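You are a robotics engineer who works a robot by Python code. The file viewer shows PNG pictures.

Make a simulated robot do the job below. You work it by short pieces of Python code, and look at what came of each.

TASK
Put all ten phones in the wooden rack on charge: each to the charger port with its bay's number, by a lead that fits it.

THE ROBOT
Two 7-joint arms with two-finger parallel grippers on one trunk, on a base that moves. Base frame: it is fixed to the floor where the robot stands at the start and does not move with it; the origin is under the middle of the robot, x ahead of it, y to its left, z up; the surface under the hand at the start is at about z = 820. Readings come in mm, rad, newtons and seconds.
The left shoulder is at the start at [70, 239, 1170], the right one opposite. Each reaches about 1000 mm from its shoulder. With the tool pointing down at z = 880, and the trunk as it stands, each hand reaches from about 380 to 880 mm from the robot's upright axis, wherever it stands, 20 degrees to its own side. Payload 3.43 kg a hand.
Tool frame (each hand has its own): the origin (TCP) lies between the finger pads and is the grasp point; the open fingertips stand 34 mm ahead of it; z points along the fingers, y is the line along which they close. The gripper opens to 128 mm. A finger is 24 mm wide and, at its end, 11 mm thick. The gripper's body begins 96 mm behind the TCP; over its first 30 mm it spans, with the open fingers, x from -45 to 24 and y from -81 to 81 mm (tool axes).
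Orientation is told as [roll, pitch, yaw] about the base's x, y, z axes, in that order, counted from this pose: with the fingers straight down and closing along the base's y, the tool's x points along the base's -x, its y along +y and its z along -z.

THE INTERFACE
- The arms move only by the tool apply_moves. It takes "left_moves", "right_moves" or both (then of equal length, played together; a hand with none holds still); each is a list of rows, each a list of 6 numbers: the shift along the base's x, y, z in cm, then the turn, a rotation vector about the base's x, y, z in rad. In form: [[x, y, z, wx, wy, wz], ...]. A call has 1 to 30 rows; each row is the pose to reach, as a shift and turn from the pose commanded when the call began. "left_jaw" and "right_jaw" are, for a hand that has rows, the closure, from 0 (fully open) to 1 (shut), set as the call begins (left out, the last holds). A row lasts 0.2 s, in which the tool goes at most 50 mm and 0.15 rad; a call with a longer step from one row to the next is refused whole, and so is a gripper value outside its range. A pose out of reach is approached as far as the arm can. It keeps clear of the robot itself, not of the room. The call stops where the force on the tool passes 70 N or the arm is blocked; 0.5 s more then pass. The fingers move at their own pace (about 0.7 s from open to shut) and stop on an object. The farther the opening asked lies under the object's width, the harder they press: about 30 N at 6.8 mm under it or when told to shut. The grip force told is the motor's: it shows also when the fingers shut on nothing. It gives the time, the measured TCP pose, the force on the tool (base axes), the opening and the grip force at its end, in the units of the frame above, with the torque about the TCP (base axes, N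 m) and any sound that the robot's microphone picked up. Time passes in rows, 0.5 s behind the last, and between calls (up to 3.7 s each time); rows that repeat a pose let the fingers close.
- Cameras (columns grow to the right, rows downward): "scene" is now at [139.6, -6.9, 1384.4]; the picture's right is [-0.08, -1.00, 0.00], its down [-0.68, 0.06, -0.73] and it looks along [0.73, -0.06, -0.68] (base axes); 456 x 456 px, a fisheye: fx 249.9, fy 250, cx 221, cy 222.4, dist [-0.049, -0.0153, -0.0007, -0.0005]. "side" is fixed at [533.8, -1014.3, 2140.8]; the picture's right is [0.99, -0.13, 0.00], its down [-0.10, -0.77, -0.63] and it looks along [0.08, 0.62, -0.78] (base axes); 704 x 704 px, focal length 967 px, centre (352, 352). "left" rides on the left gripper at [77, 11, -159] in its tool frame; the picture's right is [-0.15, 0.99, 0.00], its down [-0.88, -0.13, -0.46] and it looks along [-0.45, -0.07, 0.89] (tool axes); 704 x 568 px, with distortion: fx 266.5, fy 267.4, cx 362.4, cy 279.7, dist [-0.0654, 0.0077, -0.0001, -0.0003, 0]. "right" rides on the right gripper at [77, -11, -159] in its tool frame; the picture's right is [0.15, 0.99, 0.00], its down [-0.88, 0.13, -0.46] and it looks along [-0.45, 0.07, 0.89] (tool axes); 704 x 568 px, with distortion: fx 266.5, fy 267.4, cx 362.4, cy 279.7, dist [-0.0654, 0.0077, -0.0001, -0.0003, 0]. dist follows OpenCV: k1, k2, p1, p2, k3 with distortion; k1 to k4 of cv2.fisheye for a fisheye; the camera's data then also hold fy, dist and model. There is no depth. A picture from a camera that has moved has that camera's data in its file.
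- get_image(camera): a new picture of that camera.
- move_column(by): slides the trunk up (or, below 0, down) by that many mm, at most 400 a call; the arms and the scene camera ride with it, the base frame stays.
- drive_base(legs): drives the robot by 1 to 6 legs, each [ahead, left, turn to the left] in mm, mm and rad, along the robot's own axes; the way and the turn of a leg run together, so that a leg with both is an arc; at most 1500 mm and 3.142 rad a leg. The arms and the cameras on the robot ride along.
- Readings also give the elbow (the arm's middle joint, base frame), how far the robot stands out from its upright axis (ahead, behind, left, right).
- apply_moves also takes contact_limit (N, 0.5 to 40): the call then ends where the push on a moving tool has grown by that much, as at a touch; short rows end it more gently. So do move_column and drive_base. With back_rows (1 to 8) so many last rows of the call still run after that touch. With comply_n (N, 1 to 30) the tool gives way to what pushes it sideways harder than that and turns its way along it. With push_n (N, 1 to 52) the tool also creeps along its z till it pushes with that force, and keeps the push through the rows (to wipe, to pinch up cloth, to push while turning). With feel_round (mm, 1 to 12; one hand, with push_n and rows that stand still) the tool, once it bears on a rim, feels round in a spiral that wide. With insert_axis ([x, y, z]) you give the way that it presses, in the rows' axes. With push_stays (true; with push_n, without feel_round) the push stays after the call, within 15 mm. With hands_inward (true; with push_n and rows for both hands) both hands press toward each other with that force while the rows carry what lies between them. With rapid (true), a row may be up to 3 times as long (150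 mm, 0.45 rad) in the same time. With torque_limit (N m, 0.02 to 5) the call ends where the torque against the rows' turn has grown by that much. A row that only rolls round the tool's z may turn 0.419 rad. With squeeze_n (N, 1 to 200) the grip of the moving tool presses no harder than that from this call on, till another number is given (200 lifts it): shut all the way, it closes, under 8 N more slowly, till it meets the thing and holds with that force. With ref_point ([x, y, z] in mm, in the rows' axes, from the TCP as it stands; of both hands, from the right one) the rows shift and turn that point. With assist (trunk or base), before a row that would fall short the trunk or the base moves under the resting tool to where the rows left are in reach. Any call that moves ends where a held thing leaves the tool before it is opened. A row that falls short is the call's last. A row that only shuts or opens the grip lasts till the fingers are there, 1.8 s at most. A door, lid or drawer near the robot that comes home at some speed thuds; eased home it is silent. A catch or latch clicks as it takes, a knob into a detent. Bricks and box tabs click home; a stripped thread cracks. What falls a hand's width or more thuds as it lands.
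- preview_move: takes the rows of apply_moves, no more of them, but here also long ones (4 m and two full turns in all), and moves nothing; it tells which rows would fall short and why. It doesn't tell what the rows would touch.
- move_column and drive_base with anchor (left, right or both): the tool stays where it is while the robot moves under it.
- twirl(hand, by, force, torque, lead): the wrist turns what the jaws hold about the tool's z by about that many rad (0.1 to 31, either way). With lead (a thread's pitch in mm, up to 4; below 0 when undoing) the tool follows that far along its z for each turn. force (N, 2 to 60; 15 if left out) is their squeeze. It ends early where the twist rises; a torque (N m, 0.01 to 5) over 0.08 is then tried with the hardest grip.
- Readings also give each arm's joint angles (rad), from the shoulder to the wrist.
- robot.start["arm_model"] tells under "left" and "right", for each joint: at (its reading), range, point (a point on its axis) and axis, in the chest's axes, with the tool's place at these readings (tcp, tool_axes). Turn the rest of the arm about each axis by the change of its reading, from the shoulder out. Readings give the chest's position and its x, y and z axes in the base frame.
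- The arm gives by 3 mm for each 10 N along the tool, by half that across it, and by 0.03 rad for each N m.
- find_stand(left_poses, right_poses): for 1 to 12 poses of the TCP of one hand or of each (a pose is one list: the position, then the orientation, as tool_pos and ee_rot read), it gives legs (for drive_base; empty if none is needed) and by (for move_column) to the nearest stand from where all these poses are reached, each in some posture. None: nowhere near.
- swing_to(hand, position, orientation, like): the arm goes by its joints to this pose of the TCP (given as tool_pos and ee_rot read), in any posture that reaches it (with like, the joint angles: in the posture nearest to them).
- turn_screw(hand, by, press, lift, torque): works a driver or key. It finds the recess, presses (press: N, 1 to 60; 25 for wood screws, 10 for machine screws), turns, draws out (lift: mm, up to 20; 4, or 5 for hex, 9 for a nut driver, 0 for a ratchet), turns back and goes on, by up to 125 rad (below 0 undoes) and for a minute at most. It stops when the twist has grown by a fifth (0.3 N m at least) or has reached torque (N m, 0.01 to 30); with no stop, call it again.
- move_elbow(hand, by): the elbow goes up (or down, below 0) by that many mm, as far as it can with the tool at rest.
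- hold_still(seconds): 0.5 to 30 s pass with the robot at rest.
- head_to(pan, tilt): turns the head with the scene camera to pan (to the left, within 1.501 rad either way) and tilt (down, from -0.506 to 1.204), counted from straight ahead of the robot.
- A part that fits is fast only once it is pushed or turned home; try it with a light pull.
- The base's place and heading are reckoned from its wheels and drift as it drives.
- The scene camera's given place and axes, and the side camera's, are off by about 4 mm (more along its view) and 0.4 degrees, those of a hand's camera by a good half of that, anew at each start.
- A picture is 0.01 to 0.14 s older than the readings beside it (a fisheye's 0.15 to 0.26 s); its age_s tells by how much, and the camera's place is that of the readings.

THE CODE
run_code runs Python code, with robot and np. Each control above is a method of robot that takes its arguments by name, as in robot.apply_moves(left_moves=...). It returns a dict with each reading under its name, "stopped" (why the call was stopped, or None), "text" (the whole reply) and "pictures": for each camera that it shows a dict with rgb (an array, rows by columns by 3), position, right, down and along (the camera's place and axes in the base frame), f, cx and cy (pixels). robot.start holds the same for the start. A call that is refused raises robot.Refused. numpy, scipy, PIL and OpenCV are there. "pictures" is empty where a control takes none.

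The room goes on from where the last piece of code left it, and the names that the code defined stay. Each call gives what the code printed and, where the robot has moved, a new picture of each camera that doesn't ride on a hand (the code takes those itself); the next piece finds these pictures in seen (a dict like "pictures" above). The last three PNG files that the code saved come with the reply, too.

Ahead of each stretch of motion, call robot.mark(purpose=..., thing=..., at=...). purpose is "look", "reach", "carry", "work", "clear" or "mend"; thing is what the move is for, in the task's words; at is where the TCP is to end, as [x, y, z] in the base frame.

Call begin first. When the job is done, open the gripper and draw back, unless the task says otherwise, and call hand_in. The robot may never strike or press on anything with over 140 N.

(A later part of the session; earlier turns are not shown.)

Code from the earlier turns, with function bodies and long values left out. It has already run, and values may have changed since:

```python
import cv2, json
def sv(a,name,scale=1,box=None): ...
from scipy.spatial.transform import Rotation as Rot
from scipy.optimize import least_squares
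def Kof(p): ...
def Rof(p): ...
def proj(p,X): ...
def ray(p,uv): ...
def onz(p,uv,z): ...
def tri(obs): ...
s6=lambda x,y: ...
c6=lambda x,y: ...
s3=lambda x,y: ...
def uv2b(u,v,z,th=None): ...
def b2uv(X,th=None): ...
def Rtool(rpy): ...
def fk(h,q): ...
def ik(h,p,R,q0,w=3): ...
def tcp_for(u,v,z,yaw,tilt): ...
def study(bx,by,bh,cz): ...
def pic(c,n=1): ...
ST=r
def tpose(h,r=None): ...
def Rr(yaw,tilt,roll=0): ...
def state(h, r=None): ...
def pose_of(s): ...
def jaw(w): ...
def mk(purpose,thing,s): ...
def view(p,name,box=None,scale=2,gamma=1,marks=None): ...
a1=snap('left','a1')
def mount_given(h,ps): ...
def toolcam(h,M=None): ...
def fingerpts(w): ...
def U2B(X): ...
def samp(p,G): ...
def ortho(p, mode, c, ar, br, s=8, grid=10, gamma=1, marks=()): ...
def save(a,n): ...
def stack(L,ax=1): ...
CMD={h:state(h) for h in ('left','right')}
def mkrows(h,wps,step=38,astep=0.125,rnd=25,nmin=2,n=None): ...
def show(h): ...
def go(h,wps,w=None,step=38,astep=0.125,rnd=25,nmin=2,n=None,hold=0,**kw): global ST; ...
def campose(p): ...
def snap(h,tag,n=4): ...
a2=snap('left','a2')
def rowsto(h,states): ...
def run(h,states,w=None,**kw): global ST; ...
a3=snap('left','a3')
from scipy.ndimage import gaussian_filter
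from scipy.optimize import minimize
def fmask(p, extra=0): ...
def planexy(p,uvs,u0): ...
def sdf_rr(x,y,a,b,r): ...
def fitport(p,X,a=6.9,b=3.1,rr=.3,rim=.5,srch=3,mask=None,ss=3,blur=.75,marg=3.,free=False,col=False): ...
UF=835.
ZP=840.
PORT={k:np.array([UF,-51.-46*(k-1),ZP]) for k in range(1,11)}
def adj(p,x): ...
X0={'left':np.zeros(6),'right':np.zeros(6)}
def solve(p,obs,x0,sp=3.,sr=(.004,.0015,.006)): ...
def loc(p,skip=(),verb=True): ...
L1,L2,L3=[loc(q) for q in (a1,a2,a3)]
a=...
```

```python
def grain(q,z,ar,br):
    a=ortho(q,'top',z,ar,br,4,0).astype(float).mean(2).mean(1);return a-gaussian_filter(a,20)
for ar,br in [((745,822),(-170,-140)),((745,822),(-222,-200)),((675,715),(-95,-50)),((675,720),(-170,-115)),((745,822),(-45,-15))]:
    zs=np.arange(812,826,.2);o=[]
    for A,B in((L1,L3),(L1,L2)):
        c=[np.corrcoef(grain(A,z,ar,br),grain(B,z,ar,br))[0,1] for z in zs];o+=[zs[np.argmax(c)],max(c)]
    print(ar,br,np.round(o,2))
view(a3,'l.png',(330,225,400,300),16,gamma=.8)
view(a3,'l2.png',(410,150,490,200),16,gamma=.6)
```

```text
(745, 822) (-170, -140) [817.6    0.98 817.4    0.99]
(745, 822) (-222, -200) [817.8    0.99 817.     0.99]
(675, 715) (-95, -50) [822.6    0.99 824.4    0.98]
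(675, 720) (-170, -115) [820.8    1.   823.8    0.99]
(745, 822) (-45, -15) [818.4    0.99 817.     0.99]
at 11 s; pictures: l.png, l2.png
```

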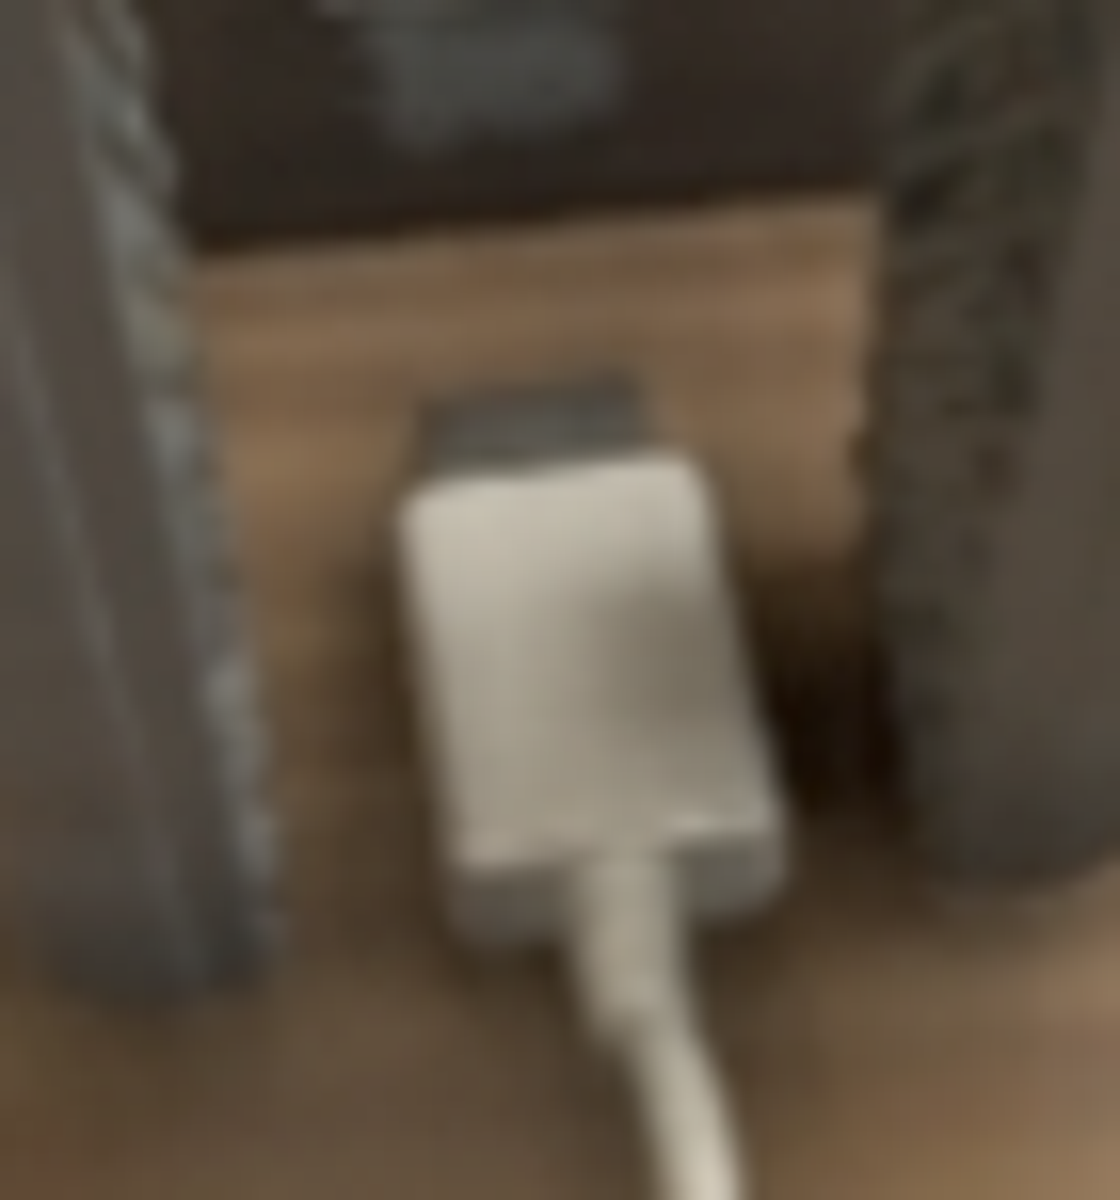

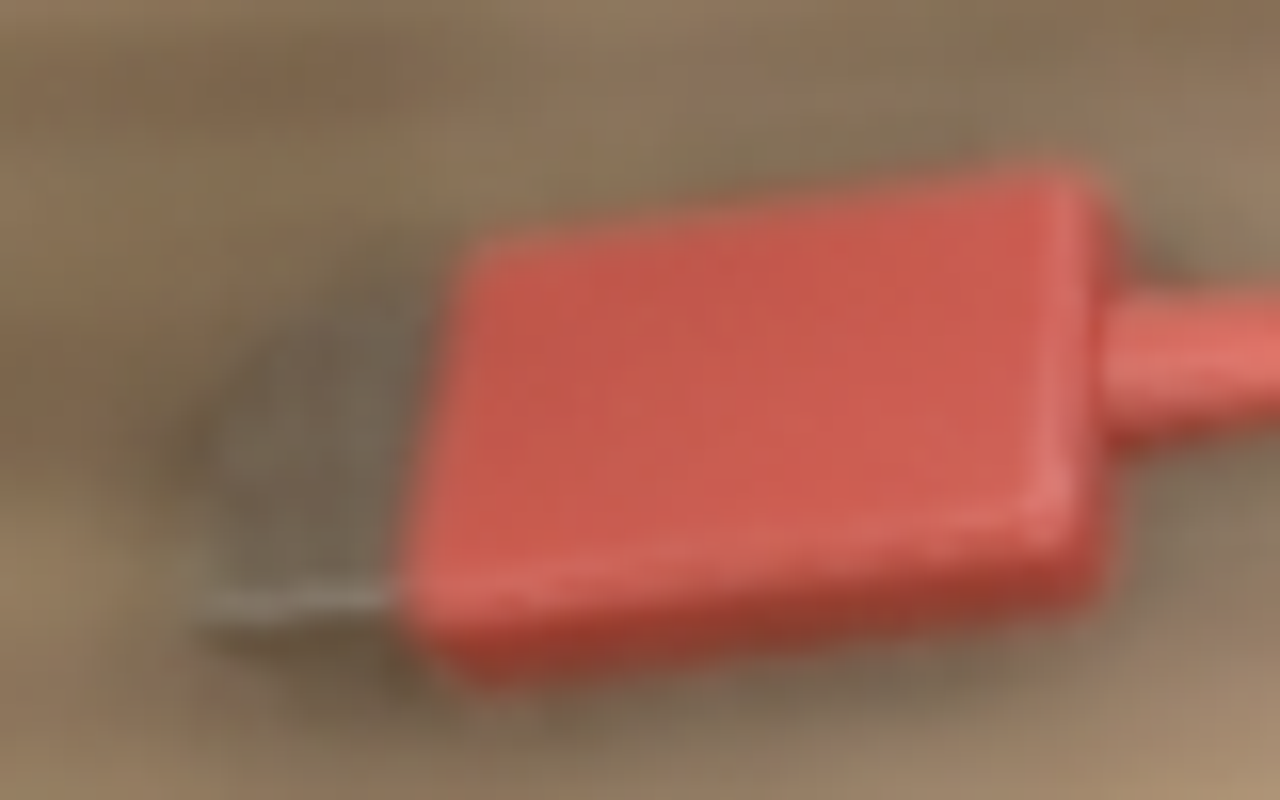

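```python
CMD['left']=campose(L3)
X0['left']=np.r_[L2['position']*0,0,0,0]+a2['x']*[1,1,1,0,0,1]
c=CMD['left'].copy();c[2]+=.3
run('left',[c,c],w=0)
a4=snap('left','a4');L4=loc(a4)
mk('carry','USB plug of a white lead to port 1',[806,-51,841.3,0,22])
go('left',[[795,-95,841.3,2,22],[806,-51,841.3,0,22]],step=20,rnd=10)
a5=snap('left','a5');L5=loc(a5)
view(a4,'l.png',(310,210,420,320),8,gamma=.7);view(a5,'l2.png',(310,210,420,320),8,gamma=.7)
```

```text
left t 11.9 st [796.16 -98.05 823.24   2.44  21.83  -0.  ] err [ 2.9   1.35 -0.26 -0.44 -0.2  -0.14] F [-0.31 -0.33  0.7 ] w 14.5 g 29.6 stop: None
  snap a4 [794.74 -98.42 824.83   2.49  21.97  -0.01]
a4 ports [4, 5, 6, 7, 8, 9] dx [-1.72 -2.42 -1.48] drot [0.17 0.   0.41] rms 0.03 hand [793.05 -99.38 823.33   2.9   21.97   0.16]
left t 13.5 st [806.92 -48.84 842.39  -0.33  22.06  -0.05] err [ 0.92  2.16  1.09 -0.33  0.06 -0.05] F [0.43 0.39 0.2 ] w 14.5 g 29.9 stop: None
  snap a5 [806.72 -49.65 841.2   -0.31  22.15  -0.02]
a5 ports [3, 4, 5, 6, 7, 8, 9] dx [-1.14 -2.35 -0.83] drot [-0.02 -0.    0.41] rms 0.05 hand [805.65 -51.03 840.37   0.11  22.15  -0.04]
at 14 s; pictures: scene, side, l.png, l2.png
```

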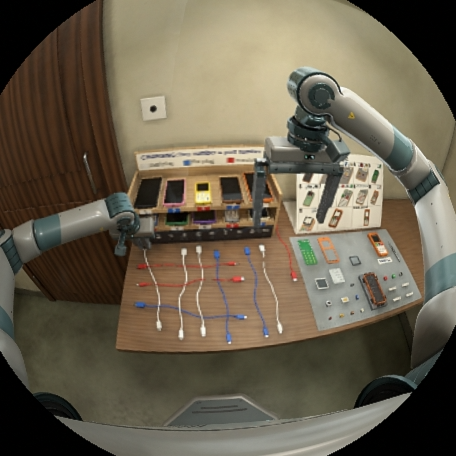

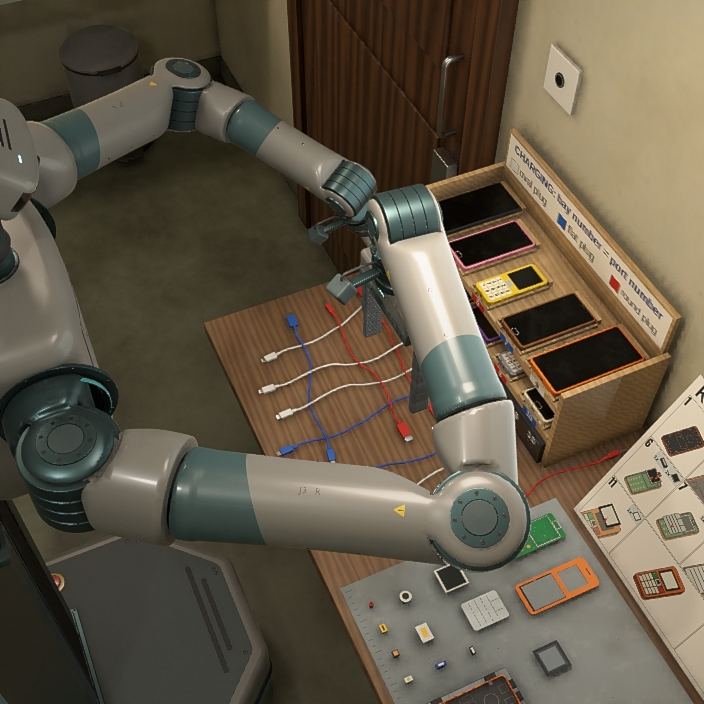

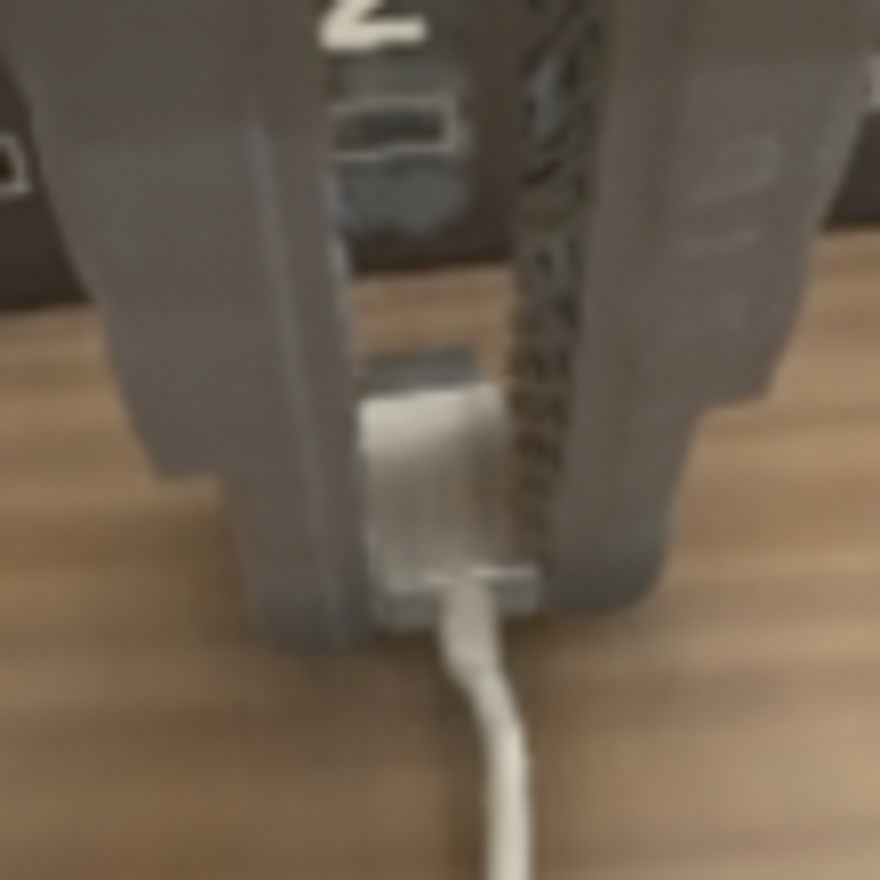

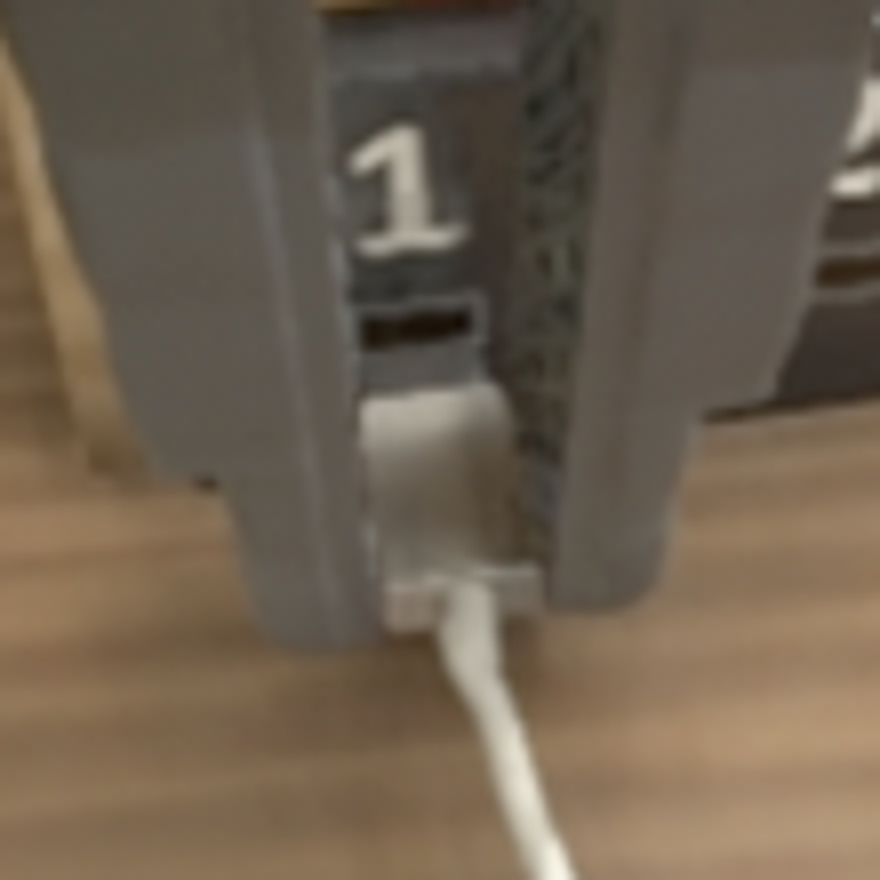

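```python
save(stack([ortho(L4,'top',826,(770,830),(-115,-85),12,5,.7),ortho(L5,'top',843,(785,845),(-66,-36),12,5,.7),ortho(L5,'front',835,(820,865),(-66,-36),12,5,.7,marks=[(840,-51)])]),'l.png')
print(fitport(L5,PORT[1],mask=fmask(a5),srch=1,marg=1))
```

```text
{'v': np.float64(-51.01320457458496), 'z': np.float64(839.8542976379395), 'size': array([], dtype=float64), 'e': np.float64(0.04316528438569321), 'fr': np.float64(0.7555555555555555), 's': array([ 72.91, -22.31]), 'uv': array([367.65, 278.4 ])}
at 14 s; pictures: l.png
```

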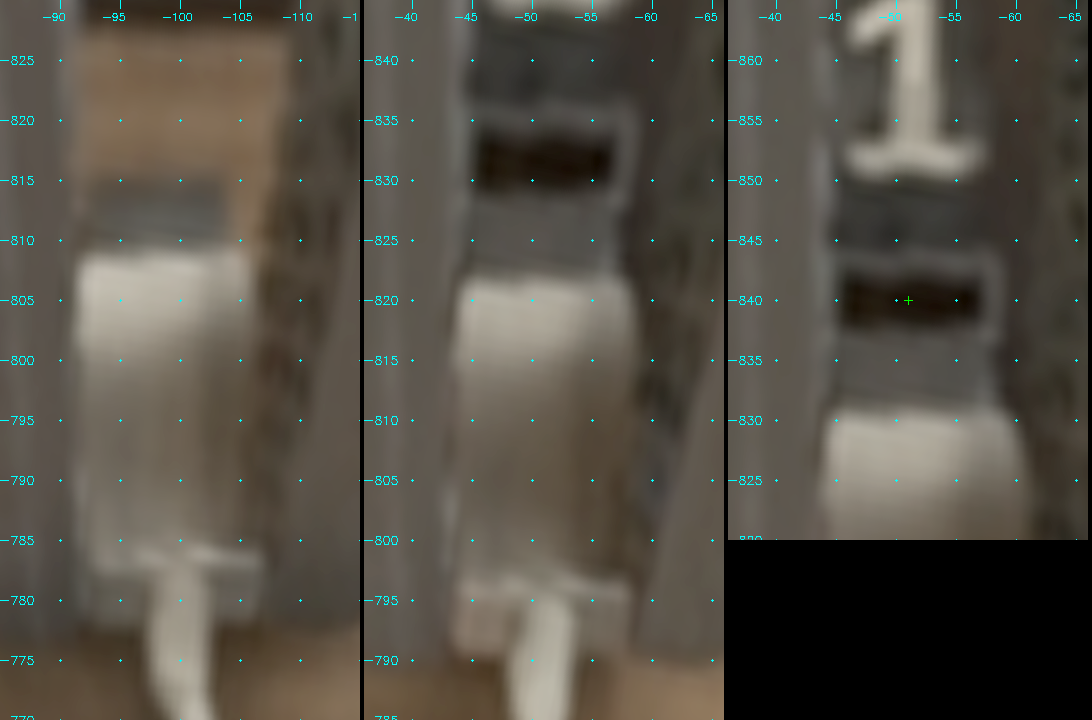

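```python
CMD['left']=campose(L5)
mk('work','press the USB plug into port 1',[819,-51,841.1,0,22])
sts=[[u,-51,841.1,0,22] for u in [807,809,811,813,815,817,819,820.5,822,823]]
run('left',sts,contact_limit=18);print(ST['left_torque'])
a6=snap('left','a6');L6=loc(a6)
save(stack([ortho(L6,'top',843.7,(785,845),(-66,-36),12,5,.7),ortho(L6,'front',835,(820,865),(-66,-36),12,5,.7,marks=[(840,-51)])]),'l.png')
```

```text
left t 15.9 st [823.04 -49.48 843.43  -0.31  21.31  -0.16] err [ 0.04  1.52  2.33 -0.31 -0.69 -0.16] F [-8.67 -0.    1.4 ] w 14.5 g 30.2 stop: None
    ['heard: snap']
[-0.05, 0.2, 0.03]
  snap a6 [819.72 -50.47 842.23  -0.35  21.3   -0.17]
a6 ports [3, 4, 5, 6, 7, 8] dx [-0.91 -2.19 -0.79] drot [ 0.16 -0.    0.45] rms 0.03 hand [818.9  -51.15 841.4    0.1   21.3   -0.02]
at 16 s; pictures: scene, side, l.png
```

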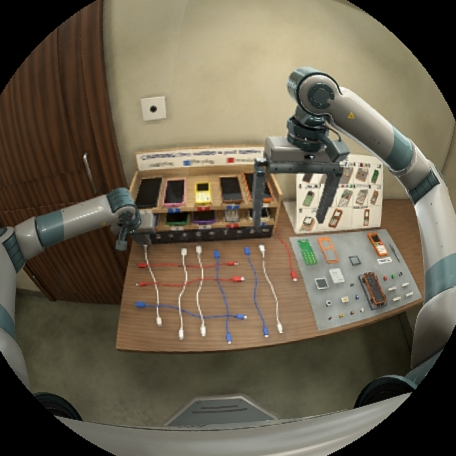

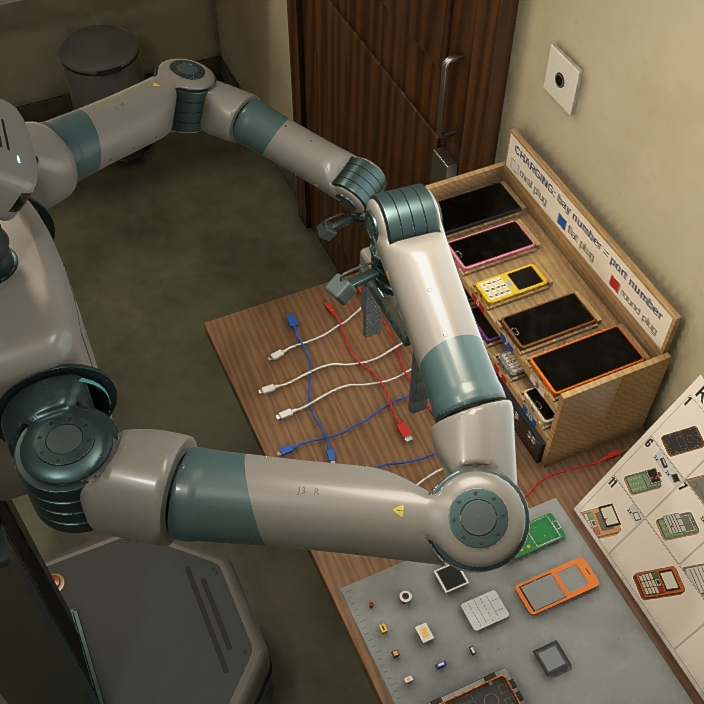

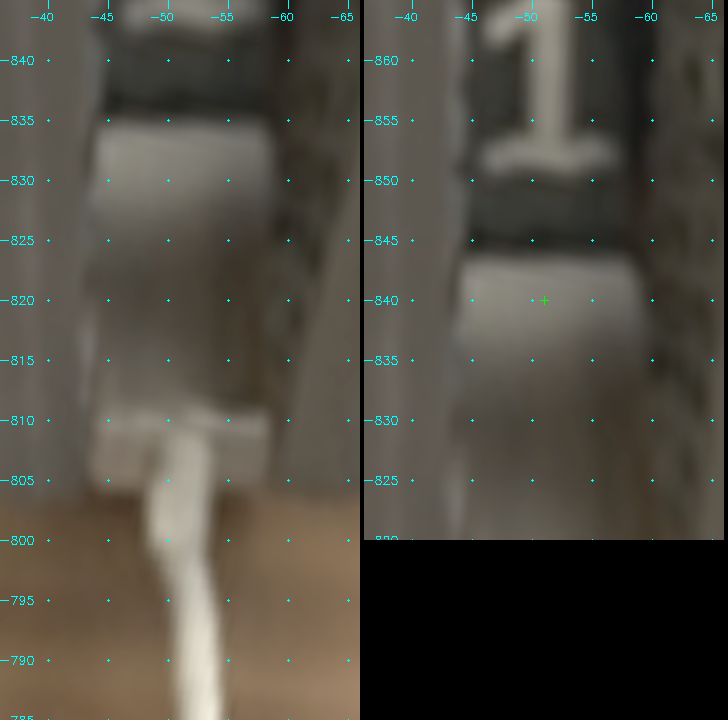

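```python
mk('work','light pull on the plug in port 1',[817.5,-51,841.1,0,22])
run('left',[[819.5,-51,841.1,0,22],[817.5,-51,841.1,0,22],[817.5,-51,841.1,0,22]])
a7=snap('left','a7');L7=loc(a7)
save(stack([ortho(L7,'top',843.7,(785,845),(-66,-36),12,5,.7),ortho(L7,'top',826,(740,825),(-250,-160),8,5,1)]),'l.png')
```

```text
left t 16.5 st [823.16 -49.4  843.19  -0.31  22.06  -0.16] err [ 5.66  1.6   2.09 -0.31  0.06 -0.16] F [ 3.5  -0.53 -0.6 ] w 14.5 g 30.6 stop: None
  snap a7 [821.38 -49.86 842.06  -0.39  22.12  -0.2 ]
a7 ports [3, 4, 5, 6, 7, 8] dx [-2.56 -2.87 -0.76] drot [0.15 0.   0.49] rms 0.03 hand [818.92 -51.11 841.26   0.1   22.12  -0.05]
at 17 s; pictures: scene, side, l.png
```

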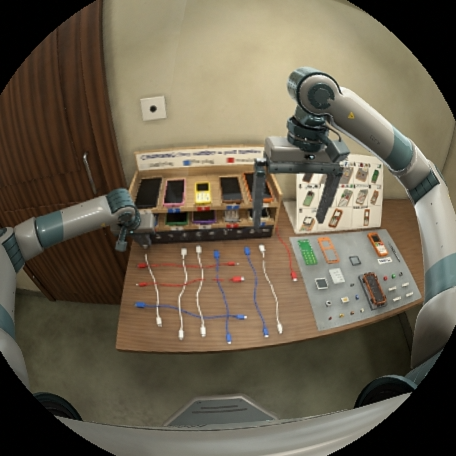

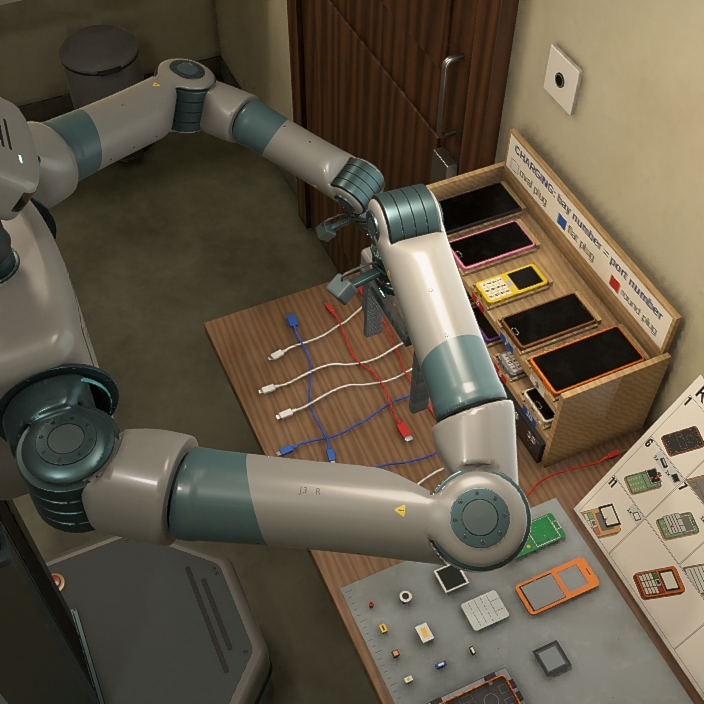

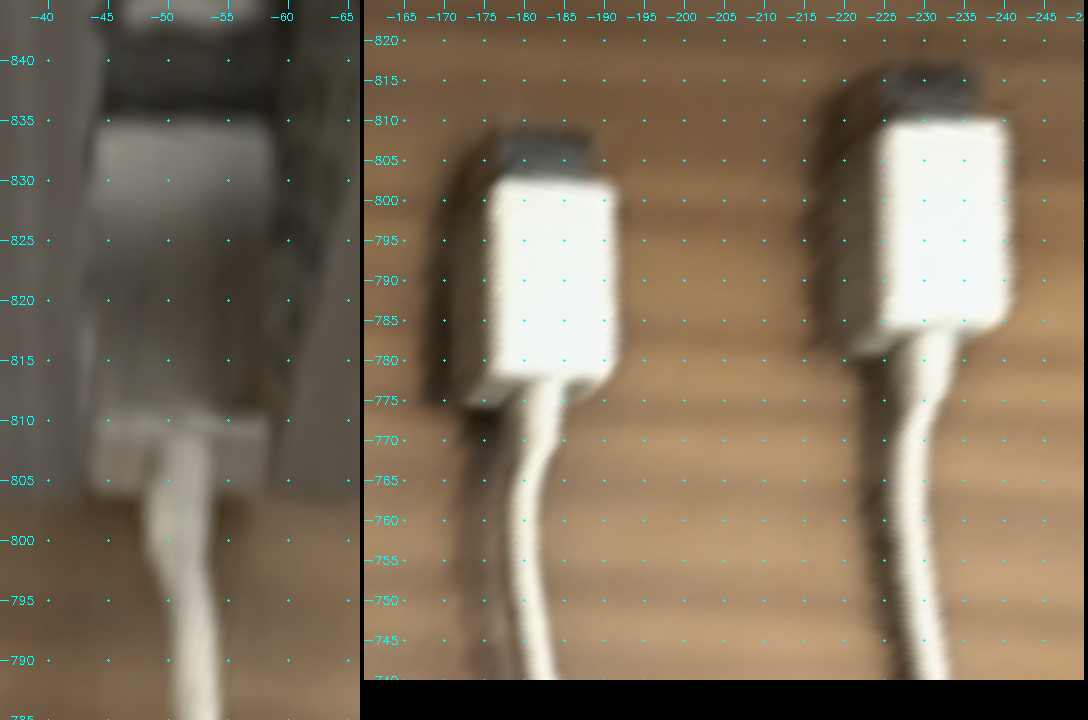

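```python
def go(h,wps,w=None,step=38,astep=0.125,rnd=25,nmin=2,n=None,hold=0,lead=0,**kw):
    global ST
    rows=[[0.]*6]*lead+mkrows(h,wps,step,astep,rnd,nmin,n);rows+=[rows[-1]]*hold
    a={h+'_moves':rows}
    if w is not None: a[h+'_jaw']=jaw(w)
    ST=robot.apply_moves(**a,**kw)
    CMD[h]=np.array(np.r_[wps[-1],0][:6],float)
    show(h)
    if ST['stopped'] or 'push_n' in kw: CMD[h]=state(h)
    return ST
def show(h):
    f=b2uv(ST[h+'_wrist_force'])
    print(h,'t',ST['time_s'],'cmd',CMD[h],'rd',state(h),'F',f,'w',ST[h+'_grip_width'],'g',ST[h+'_grasp_force'],'stop:',ST['stopped'])
    ex=[l for l in ST['text'].split('\n') if not any(l.startswith(k) for k in ('time_s','left_','right_','trunk','robot x','stands','chest','head','left joints allow','right joints allow','stopped in'))]
    if ex: print('   ',ex)
def look(h,tag,skip=(),sync=True):
    p=snap(h,tag);q=loc(p,skip=set(skip)|USED);p['L']=q
    if sync and 'obs' in q: CMD[h]=campose(q)
    return q
USED={1}
X0['left']=np.r_[-1.5,-2.3,-.9,0.002,0,np.radians(.42)]
mk('clear','let go of the plug in port 1',[808,-51,862,0,22])
go('left',[[809,-51,863,0,22]],w=28,lead=1,step=20)
mk('reach','USB plug of the second white lead',[786.8,-184,823.7,0,22])
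go('left',[[785,-150,866,0,22],[782,-184,848,0,22],[786.8,-184,823.8,0,22]],step=30,rnd=20)
q=look('left','b1')
save(stack([ortho(q,'top',826,(760,825),(-205,-163),10,5,1),ortho(q,'top',826,(690,825),(-470,-210),4,10,1)]),'l.png');view(q,'l2.png',(60,60,620,420),2.5)
```

```text
left t 17.8 cmd [809. -51. 863.   0.  22.   0.] rd [810.27 -49.97 864.49  -0.36  22.06  -0.27] F [-0.47 -0.17  0.  ] w 28.1 g 0.0 stop: None
left t 19.5 cmd [ 786.8 -184.   823.8    0.    22.     0. ] rd [ 789.79 -182.88  826.79   -0.33   22.06   -0.21] F [ 0.38 -0.12  0.2 ] w 28.1 g 0.1 stop: None
  snap b1 [ 788.77 -183.67  826.11   -0.42   22.15   -0.15]
b1 ports [2, 4, 6, 7, 8, 10] dx [-1.29 -2.71 -0.24] drot [ 0.19 -0.    0.51] rms 0.03 hand [ 787.58 -184.6   825.83    0.09   22.15    0.04]
at 20 s; pictures: scene, side, l.png, l2.png
```

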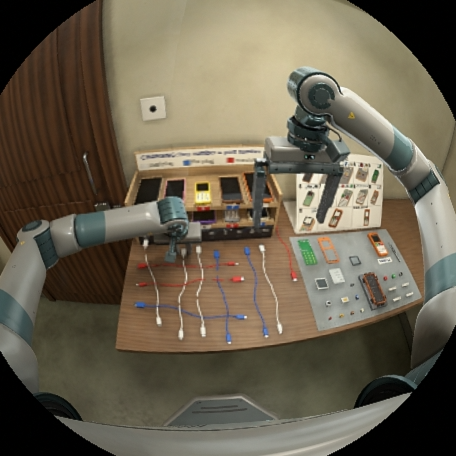

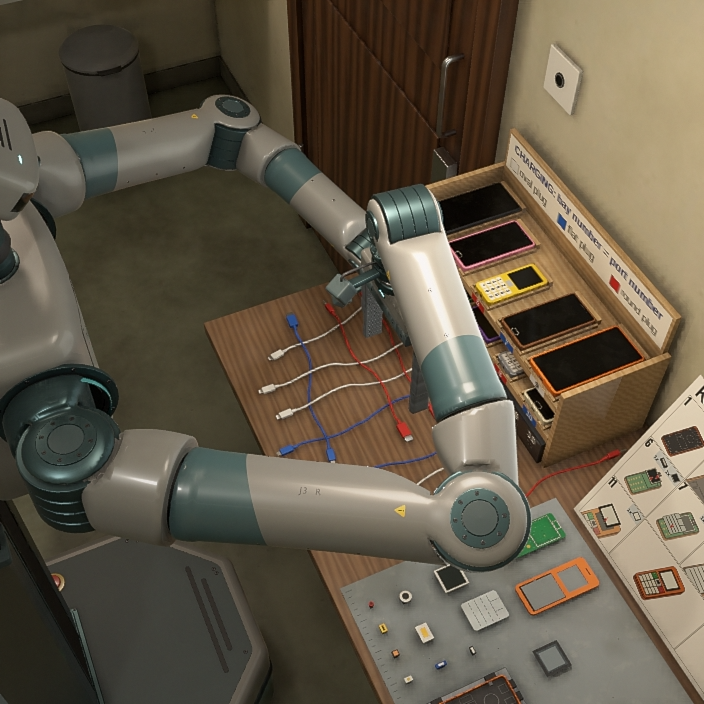

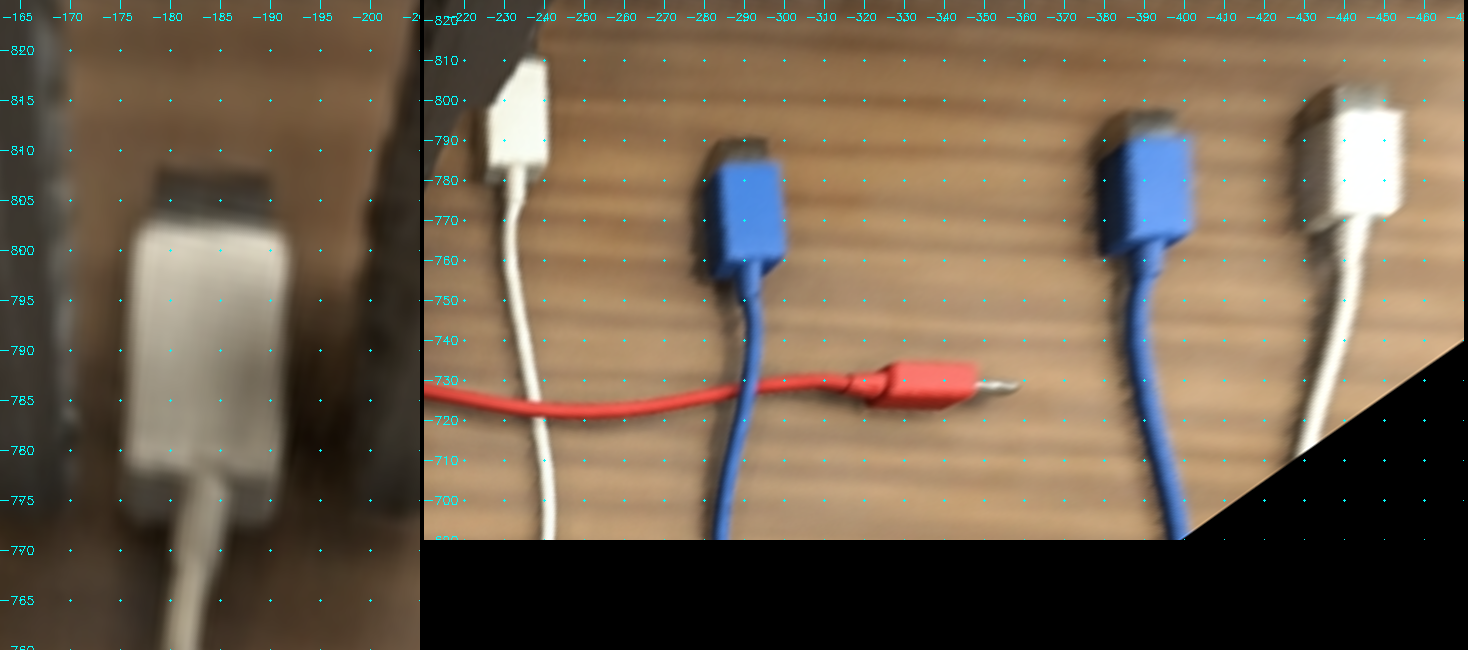

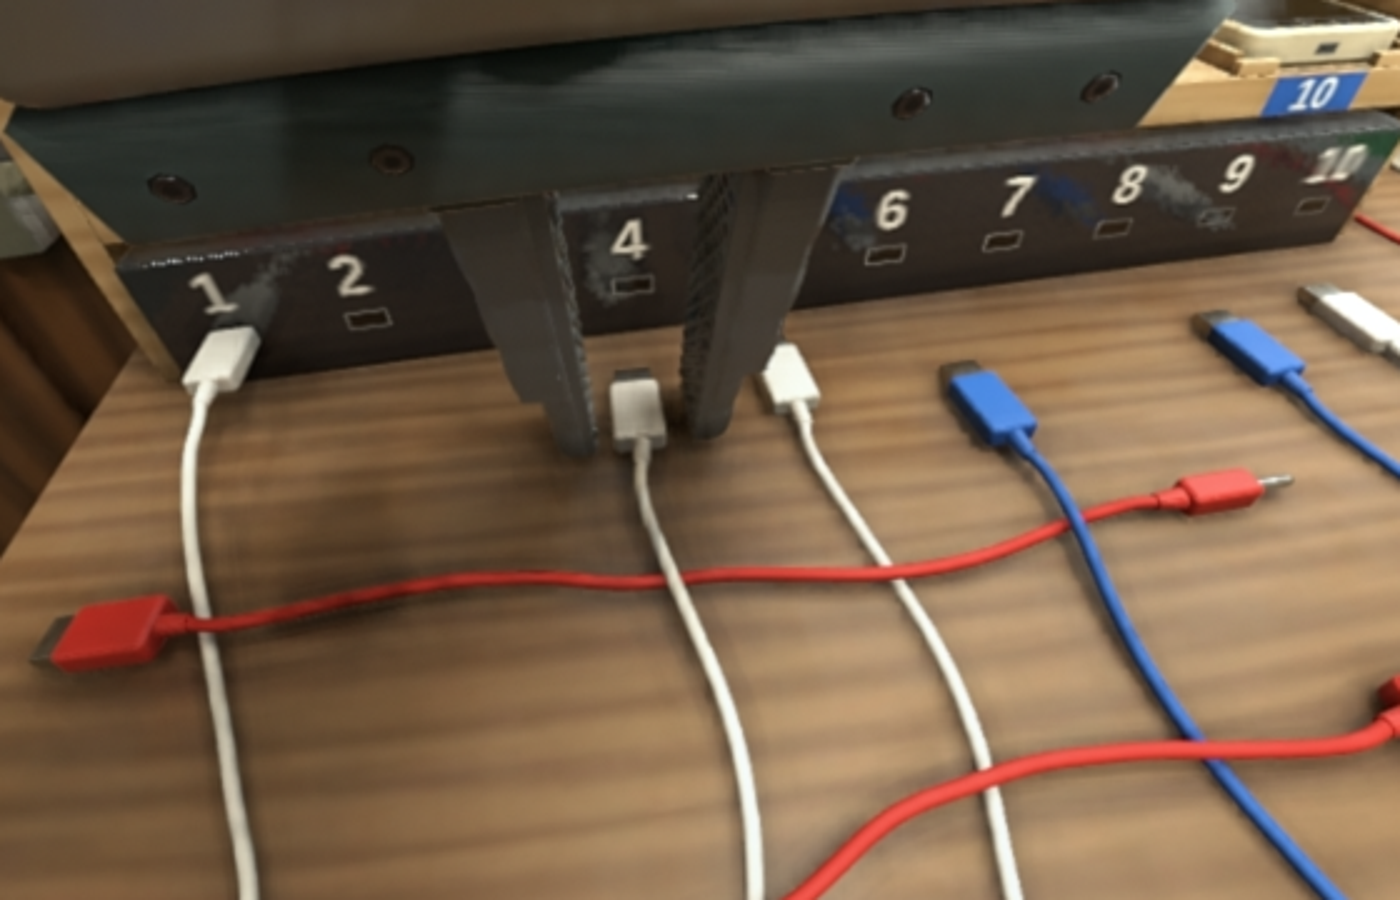

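```python
def grip(h,**kw):
    c=CMD[h].copy();return run(h,[c],w=0,**kw)
c=[786.6,-184.2,823.6,-.5,22,0]
run('left',[c])
grip('left')
qg=look('left','b2',sync=False);g=campose(qg)
zi=g[2]+17.9
mk('carry','USB plug of the second white lead to port 4',[806,-189,zi,0,22])
CMD['left']=g
go('left',[[792,-186,zi+1,0,22],[805,-189,zi+1,0,22]],step=14,rnd=8)
q=look('left','b3')
save(stack([ortho(qg,'top',826,(760,825),(-200,-168),10,5,.8),ortho(q,'top',826+campose(q)[2]-g[2],(780,845),(-205,-173),10,5,.8)]),'l.png')
```

```text
left t 20.2 cmd [ 786.6 -184.2  823.6   -0.5   22.     0. ] rd [ 789.34 -183.06  825.16   -1.     21.49   -0.16] F [-0.39 -0.61  1.5 ] w 28.0 g 0.1 stop: None
left t 20.7 cmd [ 786.6 -184.2  823.6   -0.5   22.     0. ] rd [ 789.22 -183.06  825.16   -0.96   21.49   -0.05] F [0.61 0.65 0.8 ] w 14.7 g 30.0 stop: None
  snap b2 [ 787.09 -184.07  824.77   -1.09   21.41   -0.07]
b2 ports [2, 4, 6, 7, 8, 10] dx [-0.23 -1.43 -1.38] drot [ 0.09 -0.    0.47] rms 0.03 hand [ 786.97 -184.13  823.37   -0.62   21.41    0.01]
left t 21.9 cmd [ 805.   -189.    842.27    0.     22.      0.  ] rd [ 806.43 -188.26  841.13   -0.52   22.23   -0.11] F [-0.25 -0.13 -0.1 ] w 14.7 g 29.8 stop: None
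  snap b3 [ 805.98 -188.79  841.92   -0.55   22.36   -0.1 ]
b3 ports [2, 6, 7, 8, 10] dx [-1.37 -2.03 -0.93] drot [ 0.14 -0.    0.49] rms 0.01 hand [ 804.71 -189.23  840.96   -0.06   22.36    0.04]
at 22 s; pictures: scene, side, l.png
```

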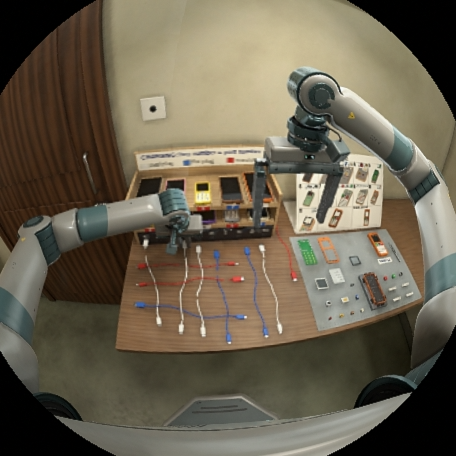

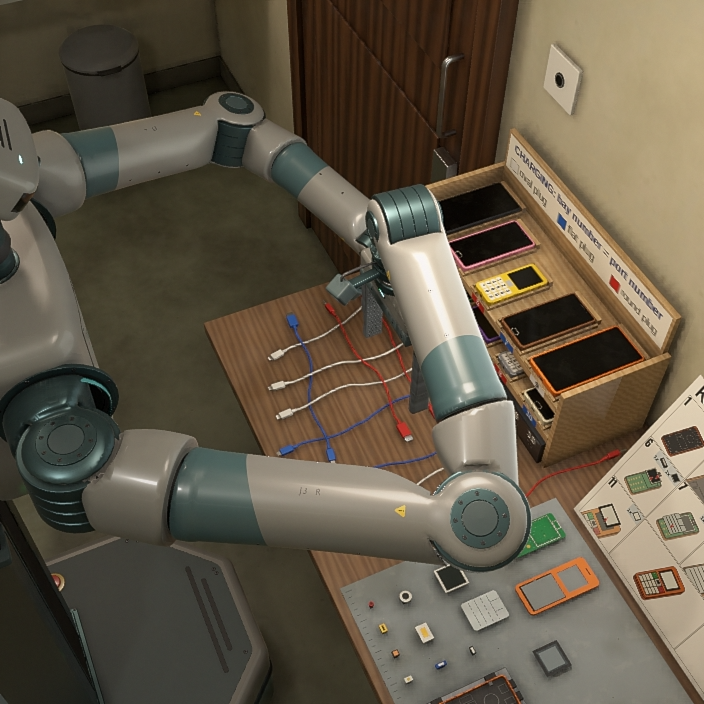

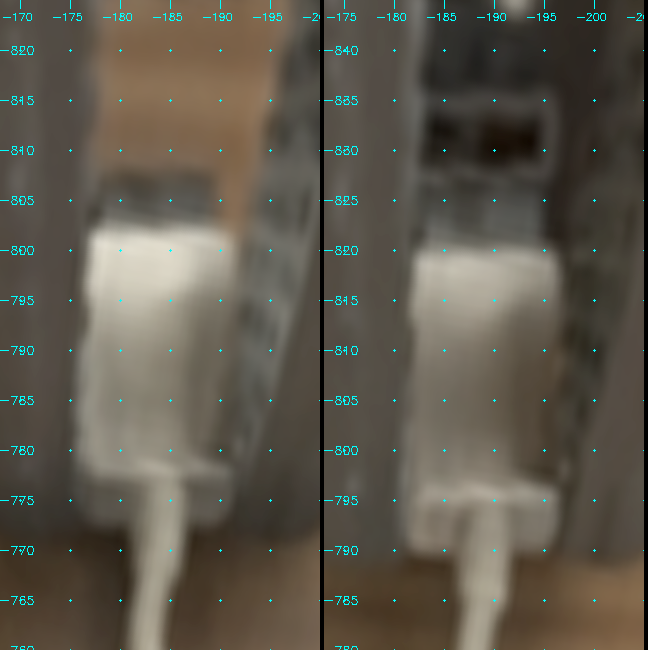

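```python
def insert(h,seat,thing,over=3.8,pull=1.4,lim=18,gap=10.5):
    s=np.array(np.r_[seat,0][:6],float);d=np.array([np.cos(np.radians(s[3])),np.sin(np.radians(s[3])),0,0,0,0])*[1,0,0,0,0,0]
    mk('work',thing,s)
    x0=CMD[h][0]-s[0]
    xs=list(np.linspace(x0,0,max(2,int(np.ceil(-x0/2.4))+1))[1:])+[over*.55,over,over*.25,-pull,-pull]
    return run(h,[s+d*x for x in xs],contact_limit=lim)
insert('left',[819.7,-189,841.1,0,22],'press the USB plug into port 4 and pull lightly')
USED.add(4);c=CMD['left'].copy()
q=look('left','b4',sync=False)
save(stack([ortho(q,'top',843.7,(780,845),(-205,-173),10,5,.8),ortho(q,'top',826,(745,825),(-315,-215),8,5,1)]),'l.png')
```

```text
left t 24.7 cmd [ 818.3 -189.   841.1    0.    22.     0. ] rd [ 820.58 -188.72  842.57   -0.46   22.4    -0.11] F [ 4.07  0.34 -0.5 ] w 14.7 g 29.5 stop: None
    ['heard: snap']
  snap b4 [ 819.7  -189.26  841.49   -0.5    22.38   -0.15]
b4 ports [2, 3, 6, 7, 8, 10] dx [-0.96 -1.78 -0.27] drot [ 0.21 -0.    0.43] rms 0.04 hand [ 818.84 -189.41  841.19   -0.07   22.39    0.06]
at 25 s; pictures: scene, side, l.png
```

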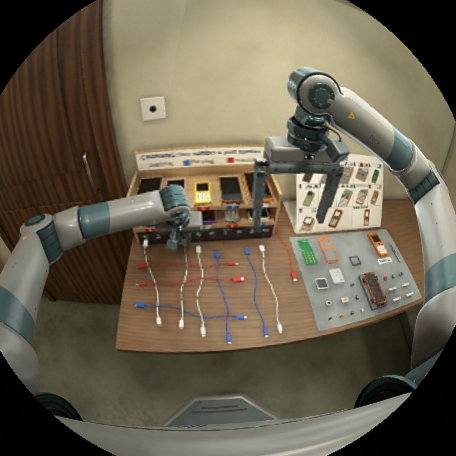

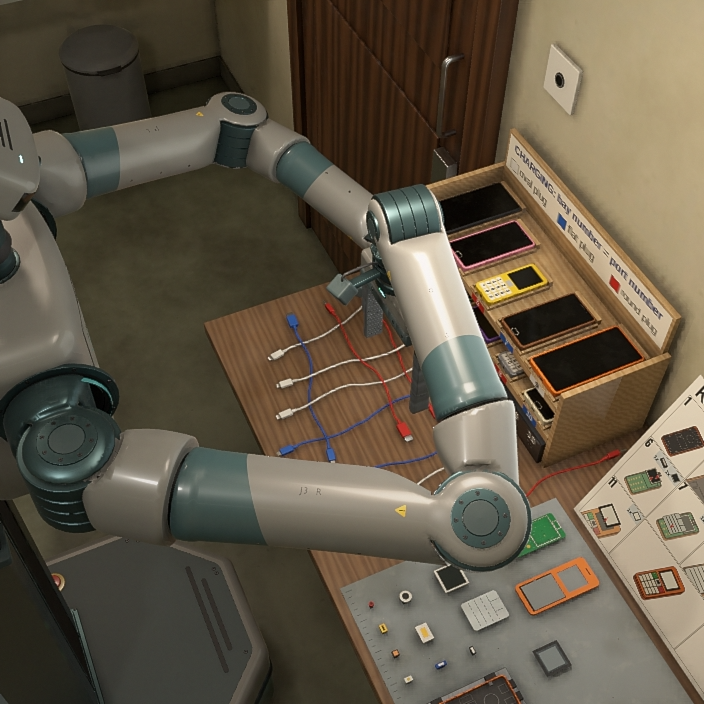

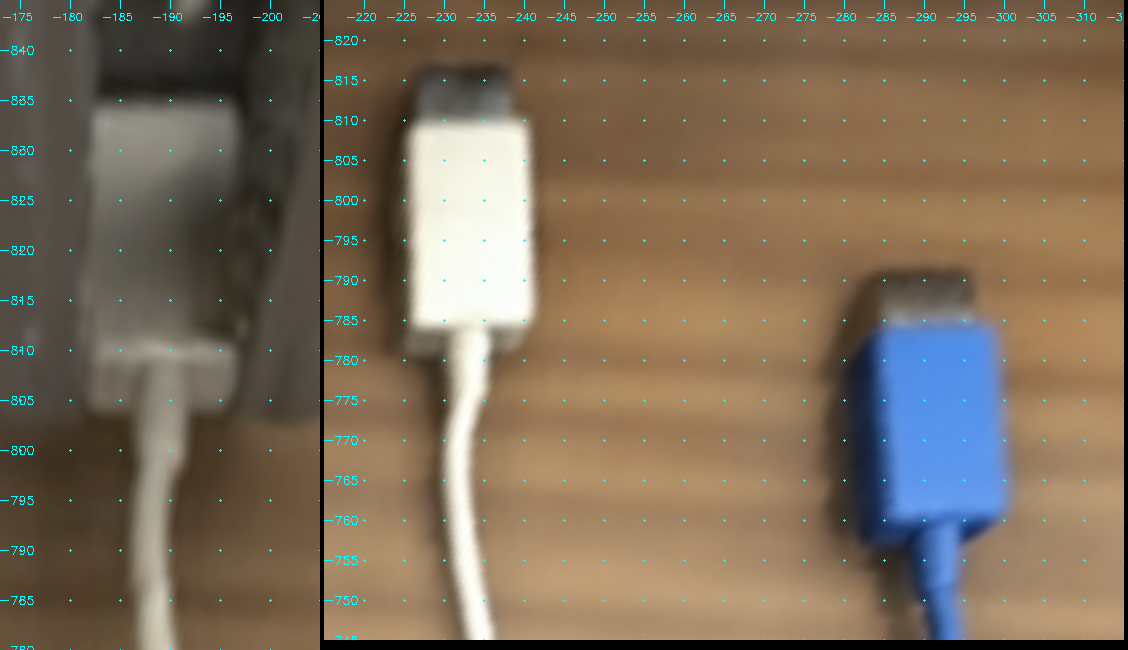

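```python
ZT=818.3
def dirv(yaw): return np.array([np.cos(np.radians(yaw)),np.sin(np.radians(yaw))])
def aligned(q,c,yaw,z,ar=(-35,25),br=(-15,15),s=10,gamma=.8,pitch=0):
    # view on the plane z, in the axes of a plug at c (u,v) pointing along yaw
    A=np.arange(ar[1],ar[0],-1/s);Bv=np.arange(br[1],br[0],-1/s);AA,BB=np.meshgrid(A,Bv,indexing='ij');d=dirv(yaw)
    G=np.stack([c[0]+AA*d[0]-BB*d[1],c[1]+AA*d[1]+BB*d[0],z+AA*np.tan(np.radians(pitch))],-1);a=samp(q,G)
    a=np.ascontiguousarray((255*(a/255.)**gamma).astype(np.uint8))
    for x in np.arange(np.ceil(ar[0]/5)*5,ar[1],5):
        y=int(round((ar[1]-x)*s));cv2.putText(a,'%d'%x,(2,y+4),0,.4,(0,255,255),1)
        for v in np.arange(np.ceil(br[0]/5)*5,br[1],5): cv2.circle(a,(int(round((br[1]-v)*s)),y),1,(0,255,0) if v==0 else (0,255,255),-1)
    for v in np.arange(np.ceil(br[0]/5)*5,br[1],5): cv2.putText(a,'%d'%v,(int(round((br[1]-v)*s))-8,12),0,.35,(0,255,255),1)
    return a
def inhand(q,z,**k):
    g=campose(q);return aligned(q,g[:2],g[3],z,ar=(-20,32),**k)
def leave(h,port,w=28):
    c=CMD[h].copy();e=c+[-9,0,22,0,0,0];mk('clear','let go of the plug in port %d'%port,e);go(h,[e],w=w,lead=1,step=20)
leave('left',4)
c=np.array([784.5,-291.6])-15.5*dirv(3.5)
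mk('reach','USB plug of the blue lead',[*c,823.5,3.5,22])
go('left',[[780,-255,866,2,22],[c[0]-4,c[1],848,3.5,22],[*c,821.9,3.5,22]],step=30,rnd=20)
q=look('left','c1')
save(inhand(q,826),'l.png');view(q,'l2.png',(60,60,620,420),2.5)
```

```text
left t 26.0 cmd [ 809.3 -189.   863.1    0.    22.     0. ] rd [ 809.65 -188.14  864.53   -0.46   21.77   -0.11] F [ 0.66  0.11 -0.3 ] w 27.9 g 0.0 stop: None
left t 27.8 cmd [ 769.03 -292.55  821.9     3.5    22.      0.  ] rd [ 770.15 -292.45  825.06    3.07   21.94   -0.  ] F [-1.31  0.5   4.7 ] w 27.8 g 0.0 stop: None
  snap c1 [ 769.74 -293.42  824.52    3.02   21.88   -0.01]
c1 ports [2, 3, 6, 9, 10] dx [-0.85 -2.27 -1.15] drot [ 0.22 -0.    0.45] rms 0.03 hand [ 768.91 -293.99  823.37    3.47   21.9     0.21]
at 28 s; pictures: scene, side, l.png, l2.png
```

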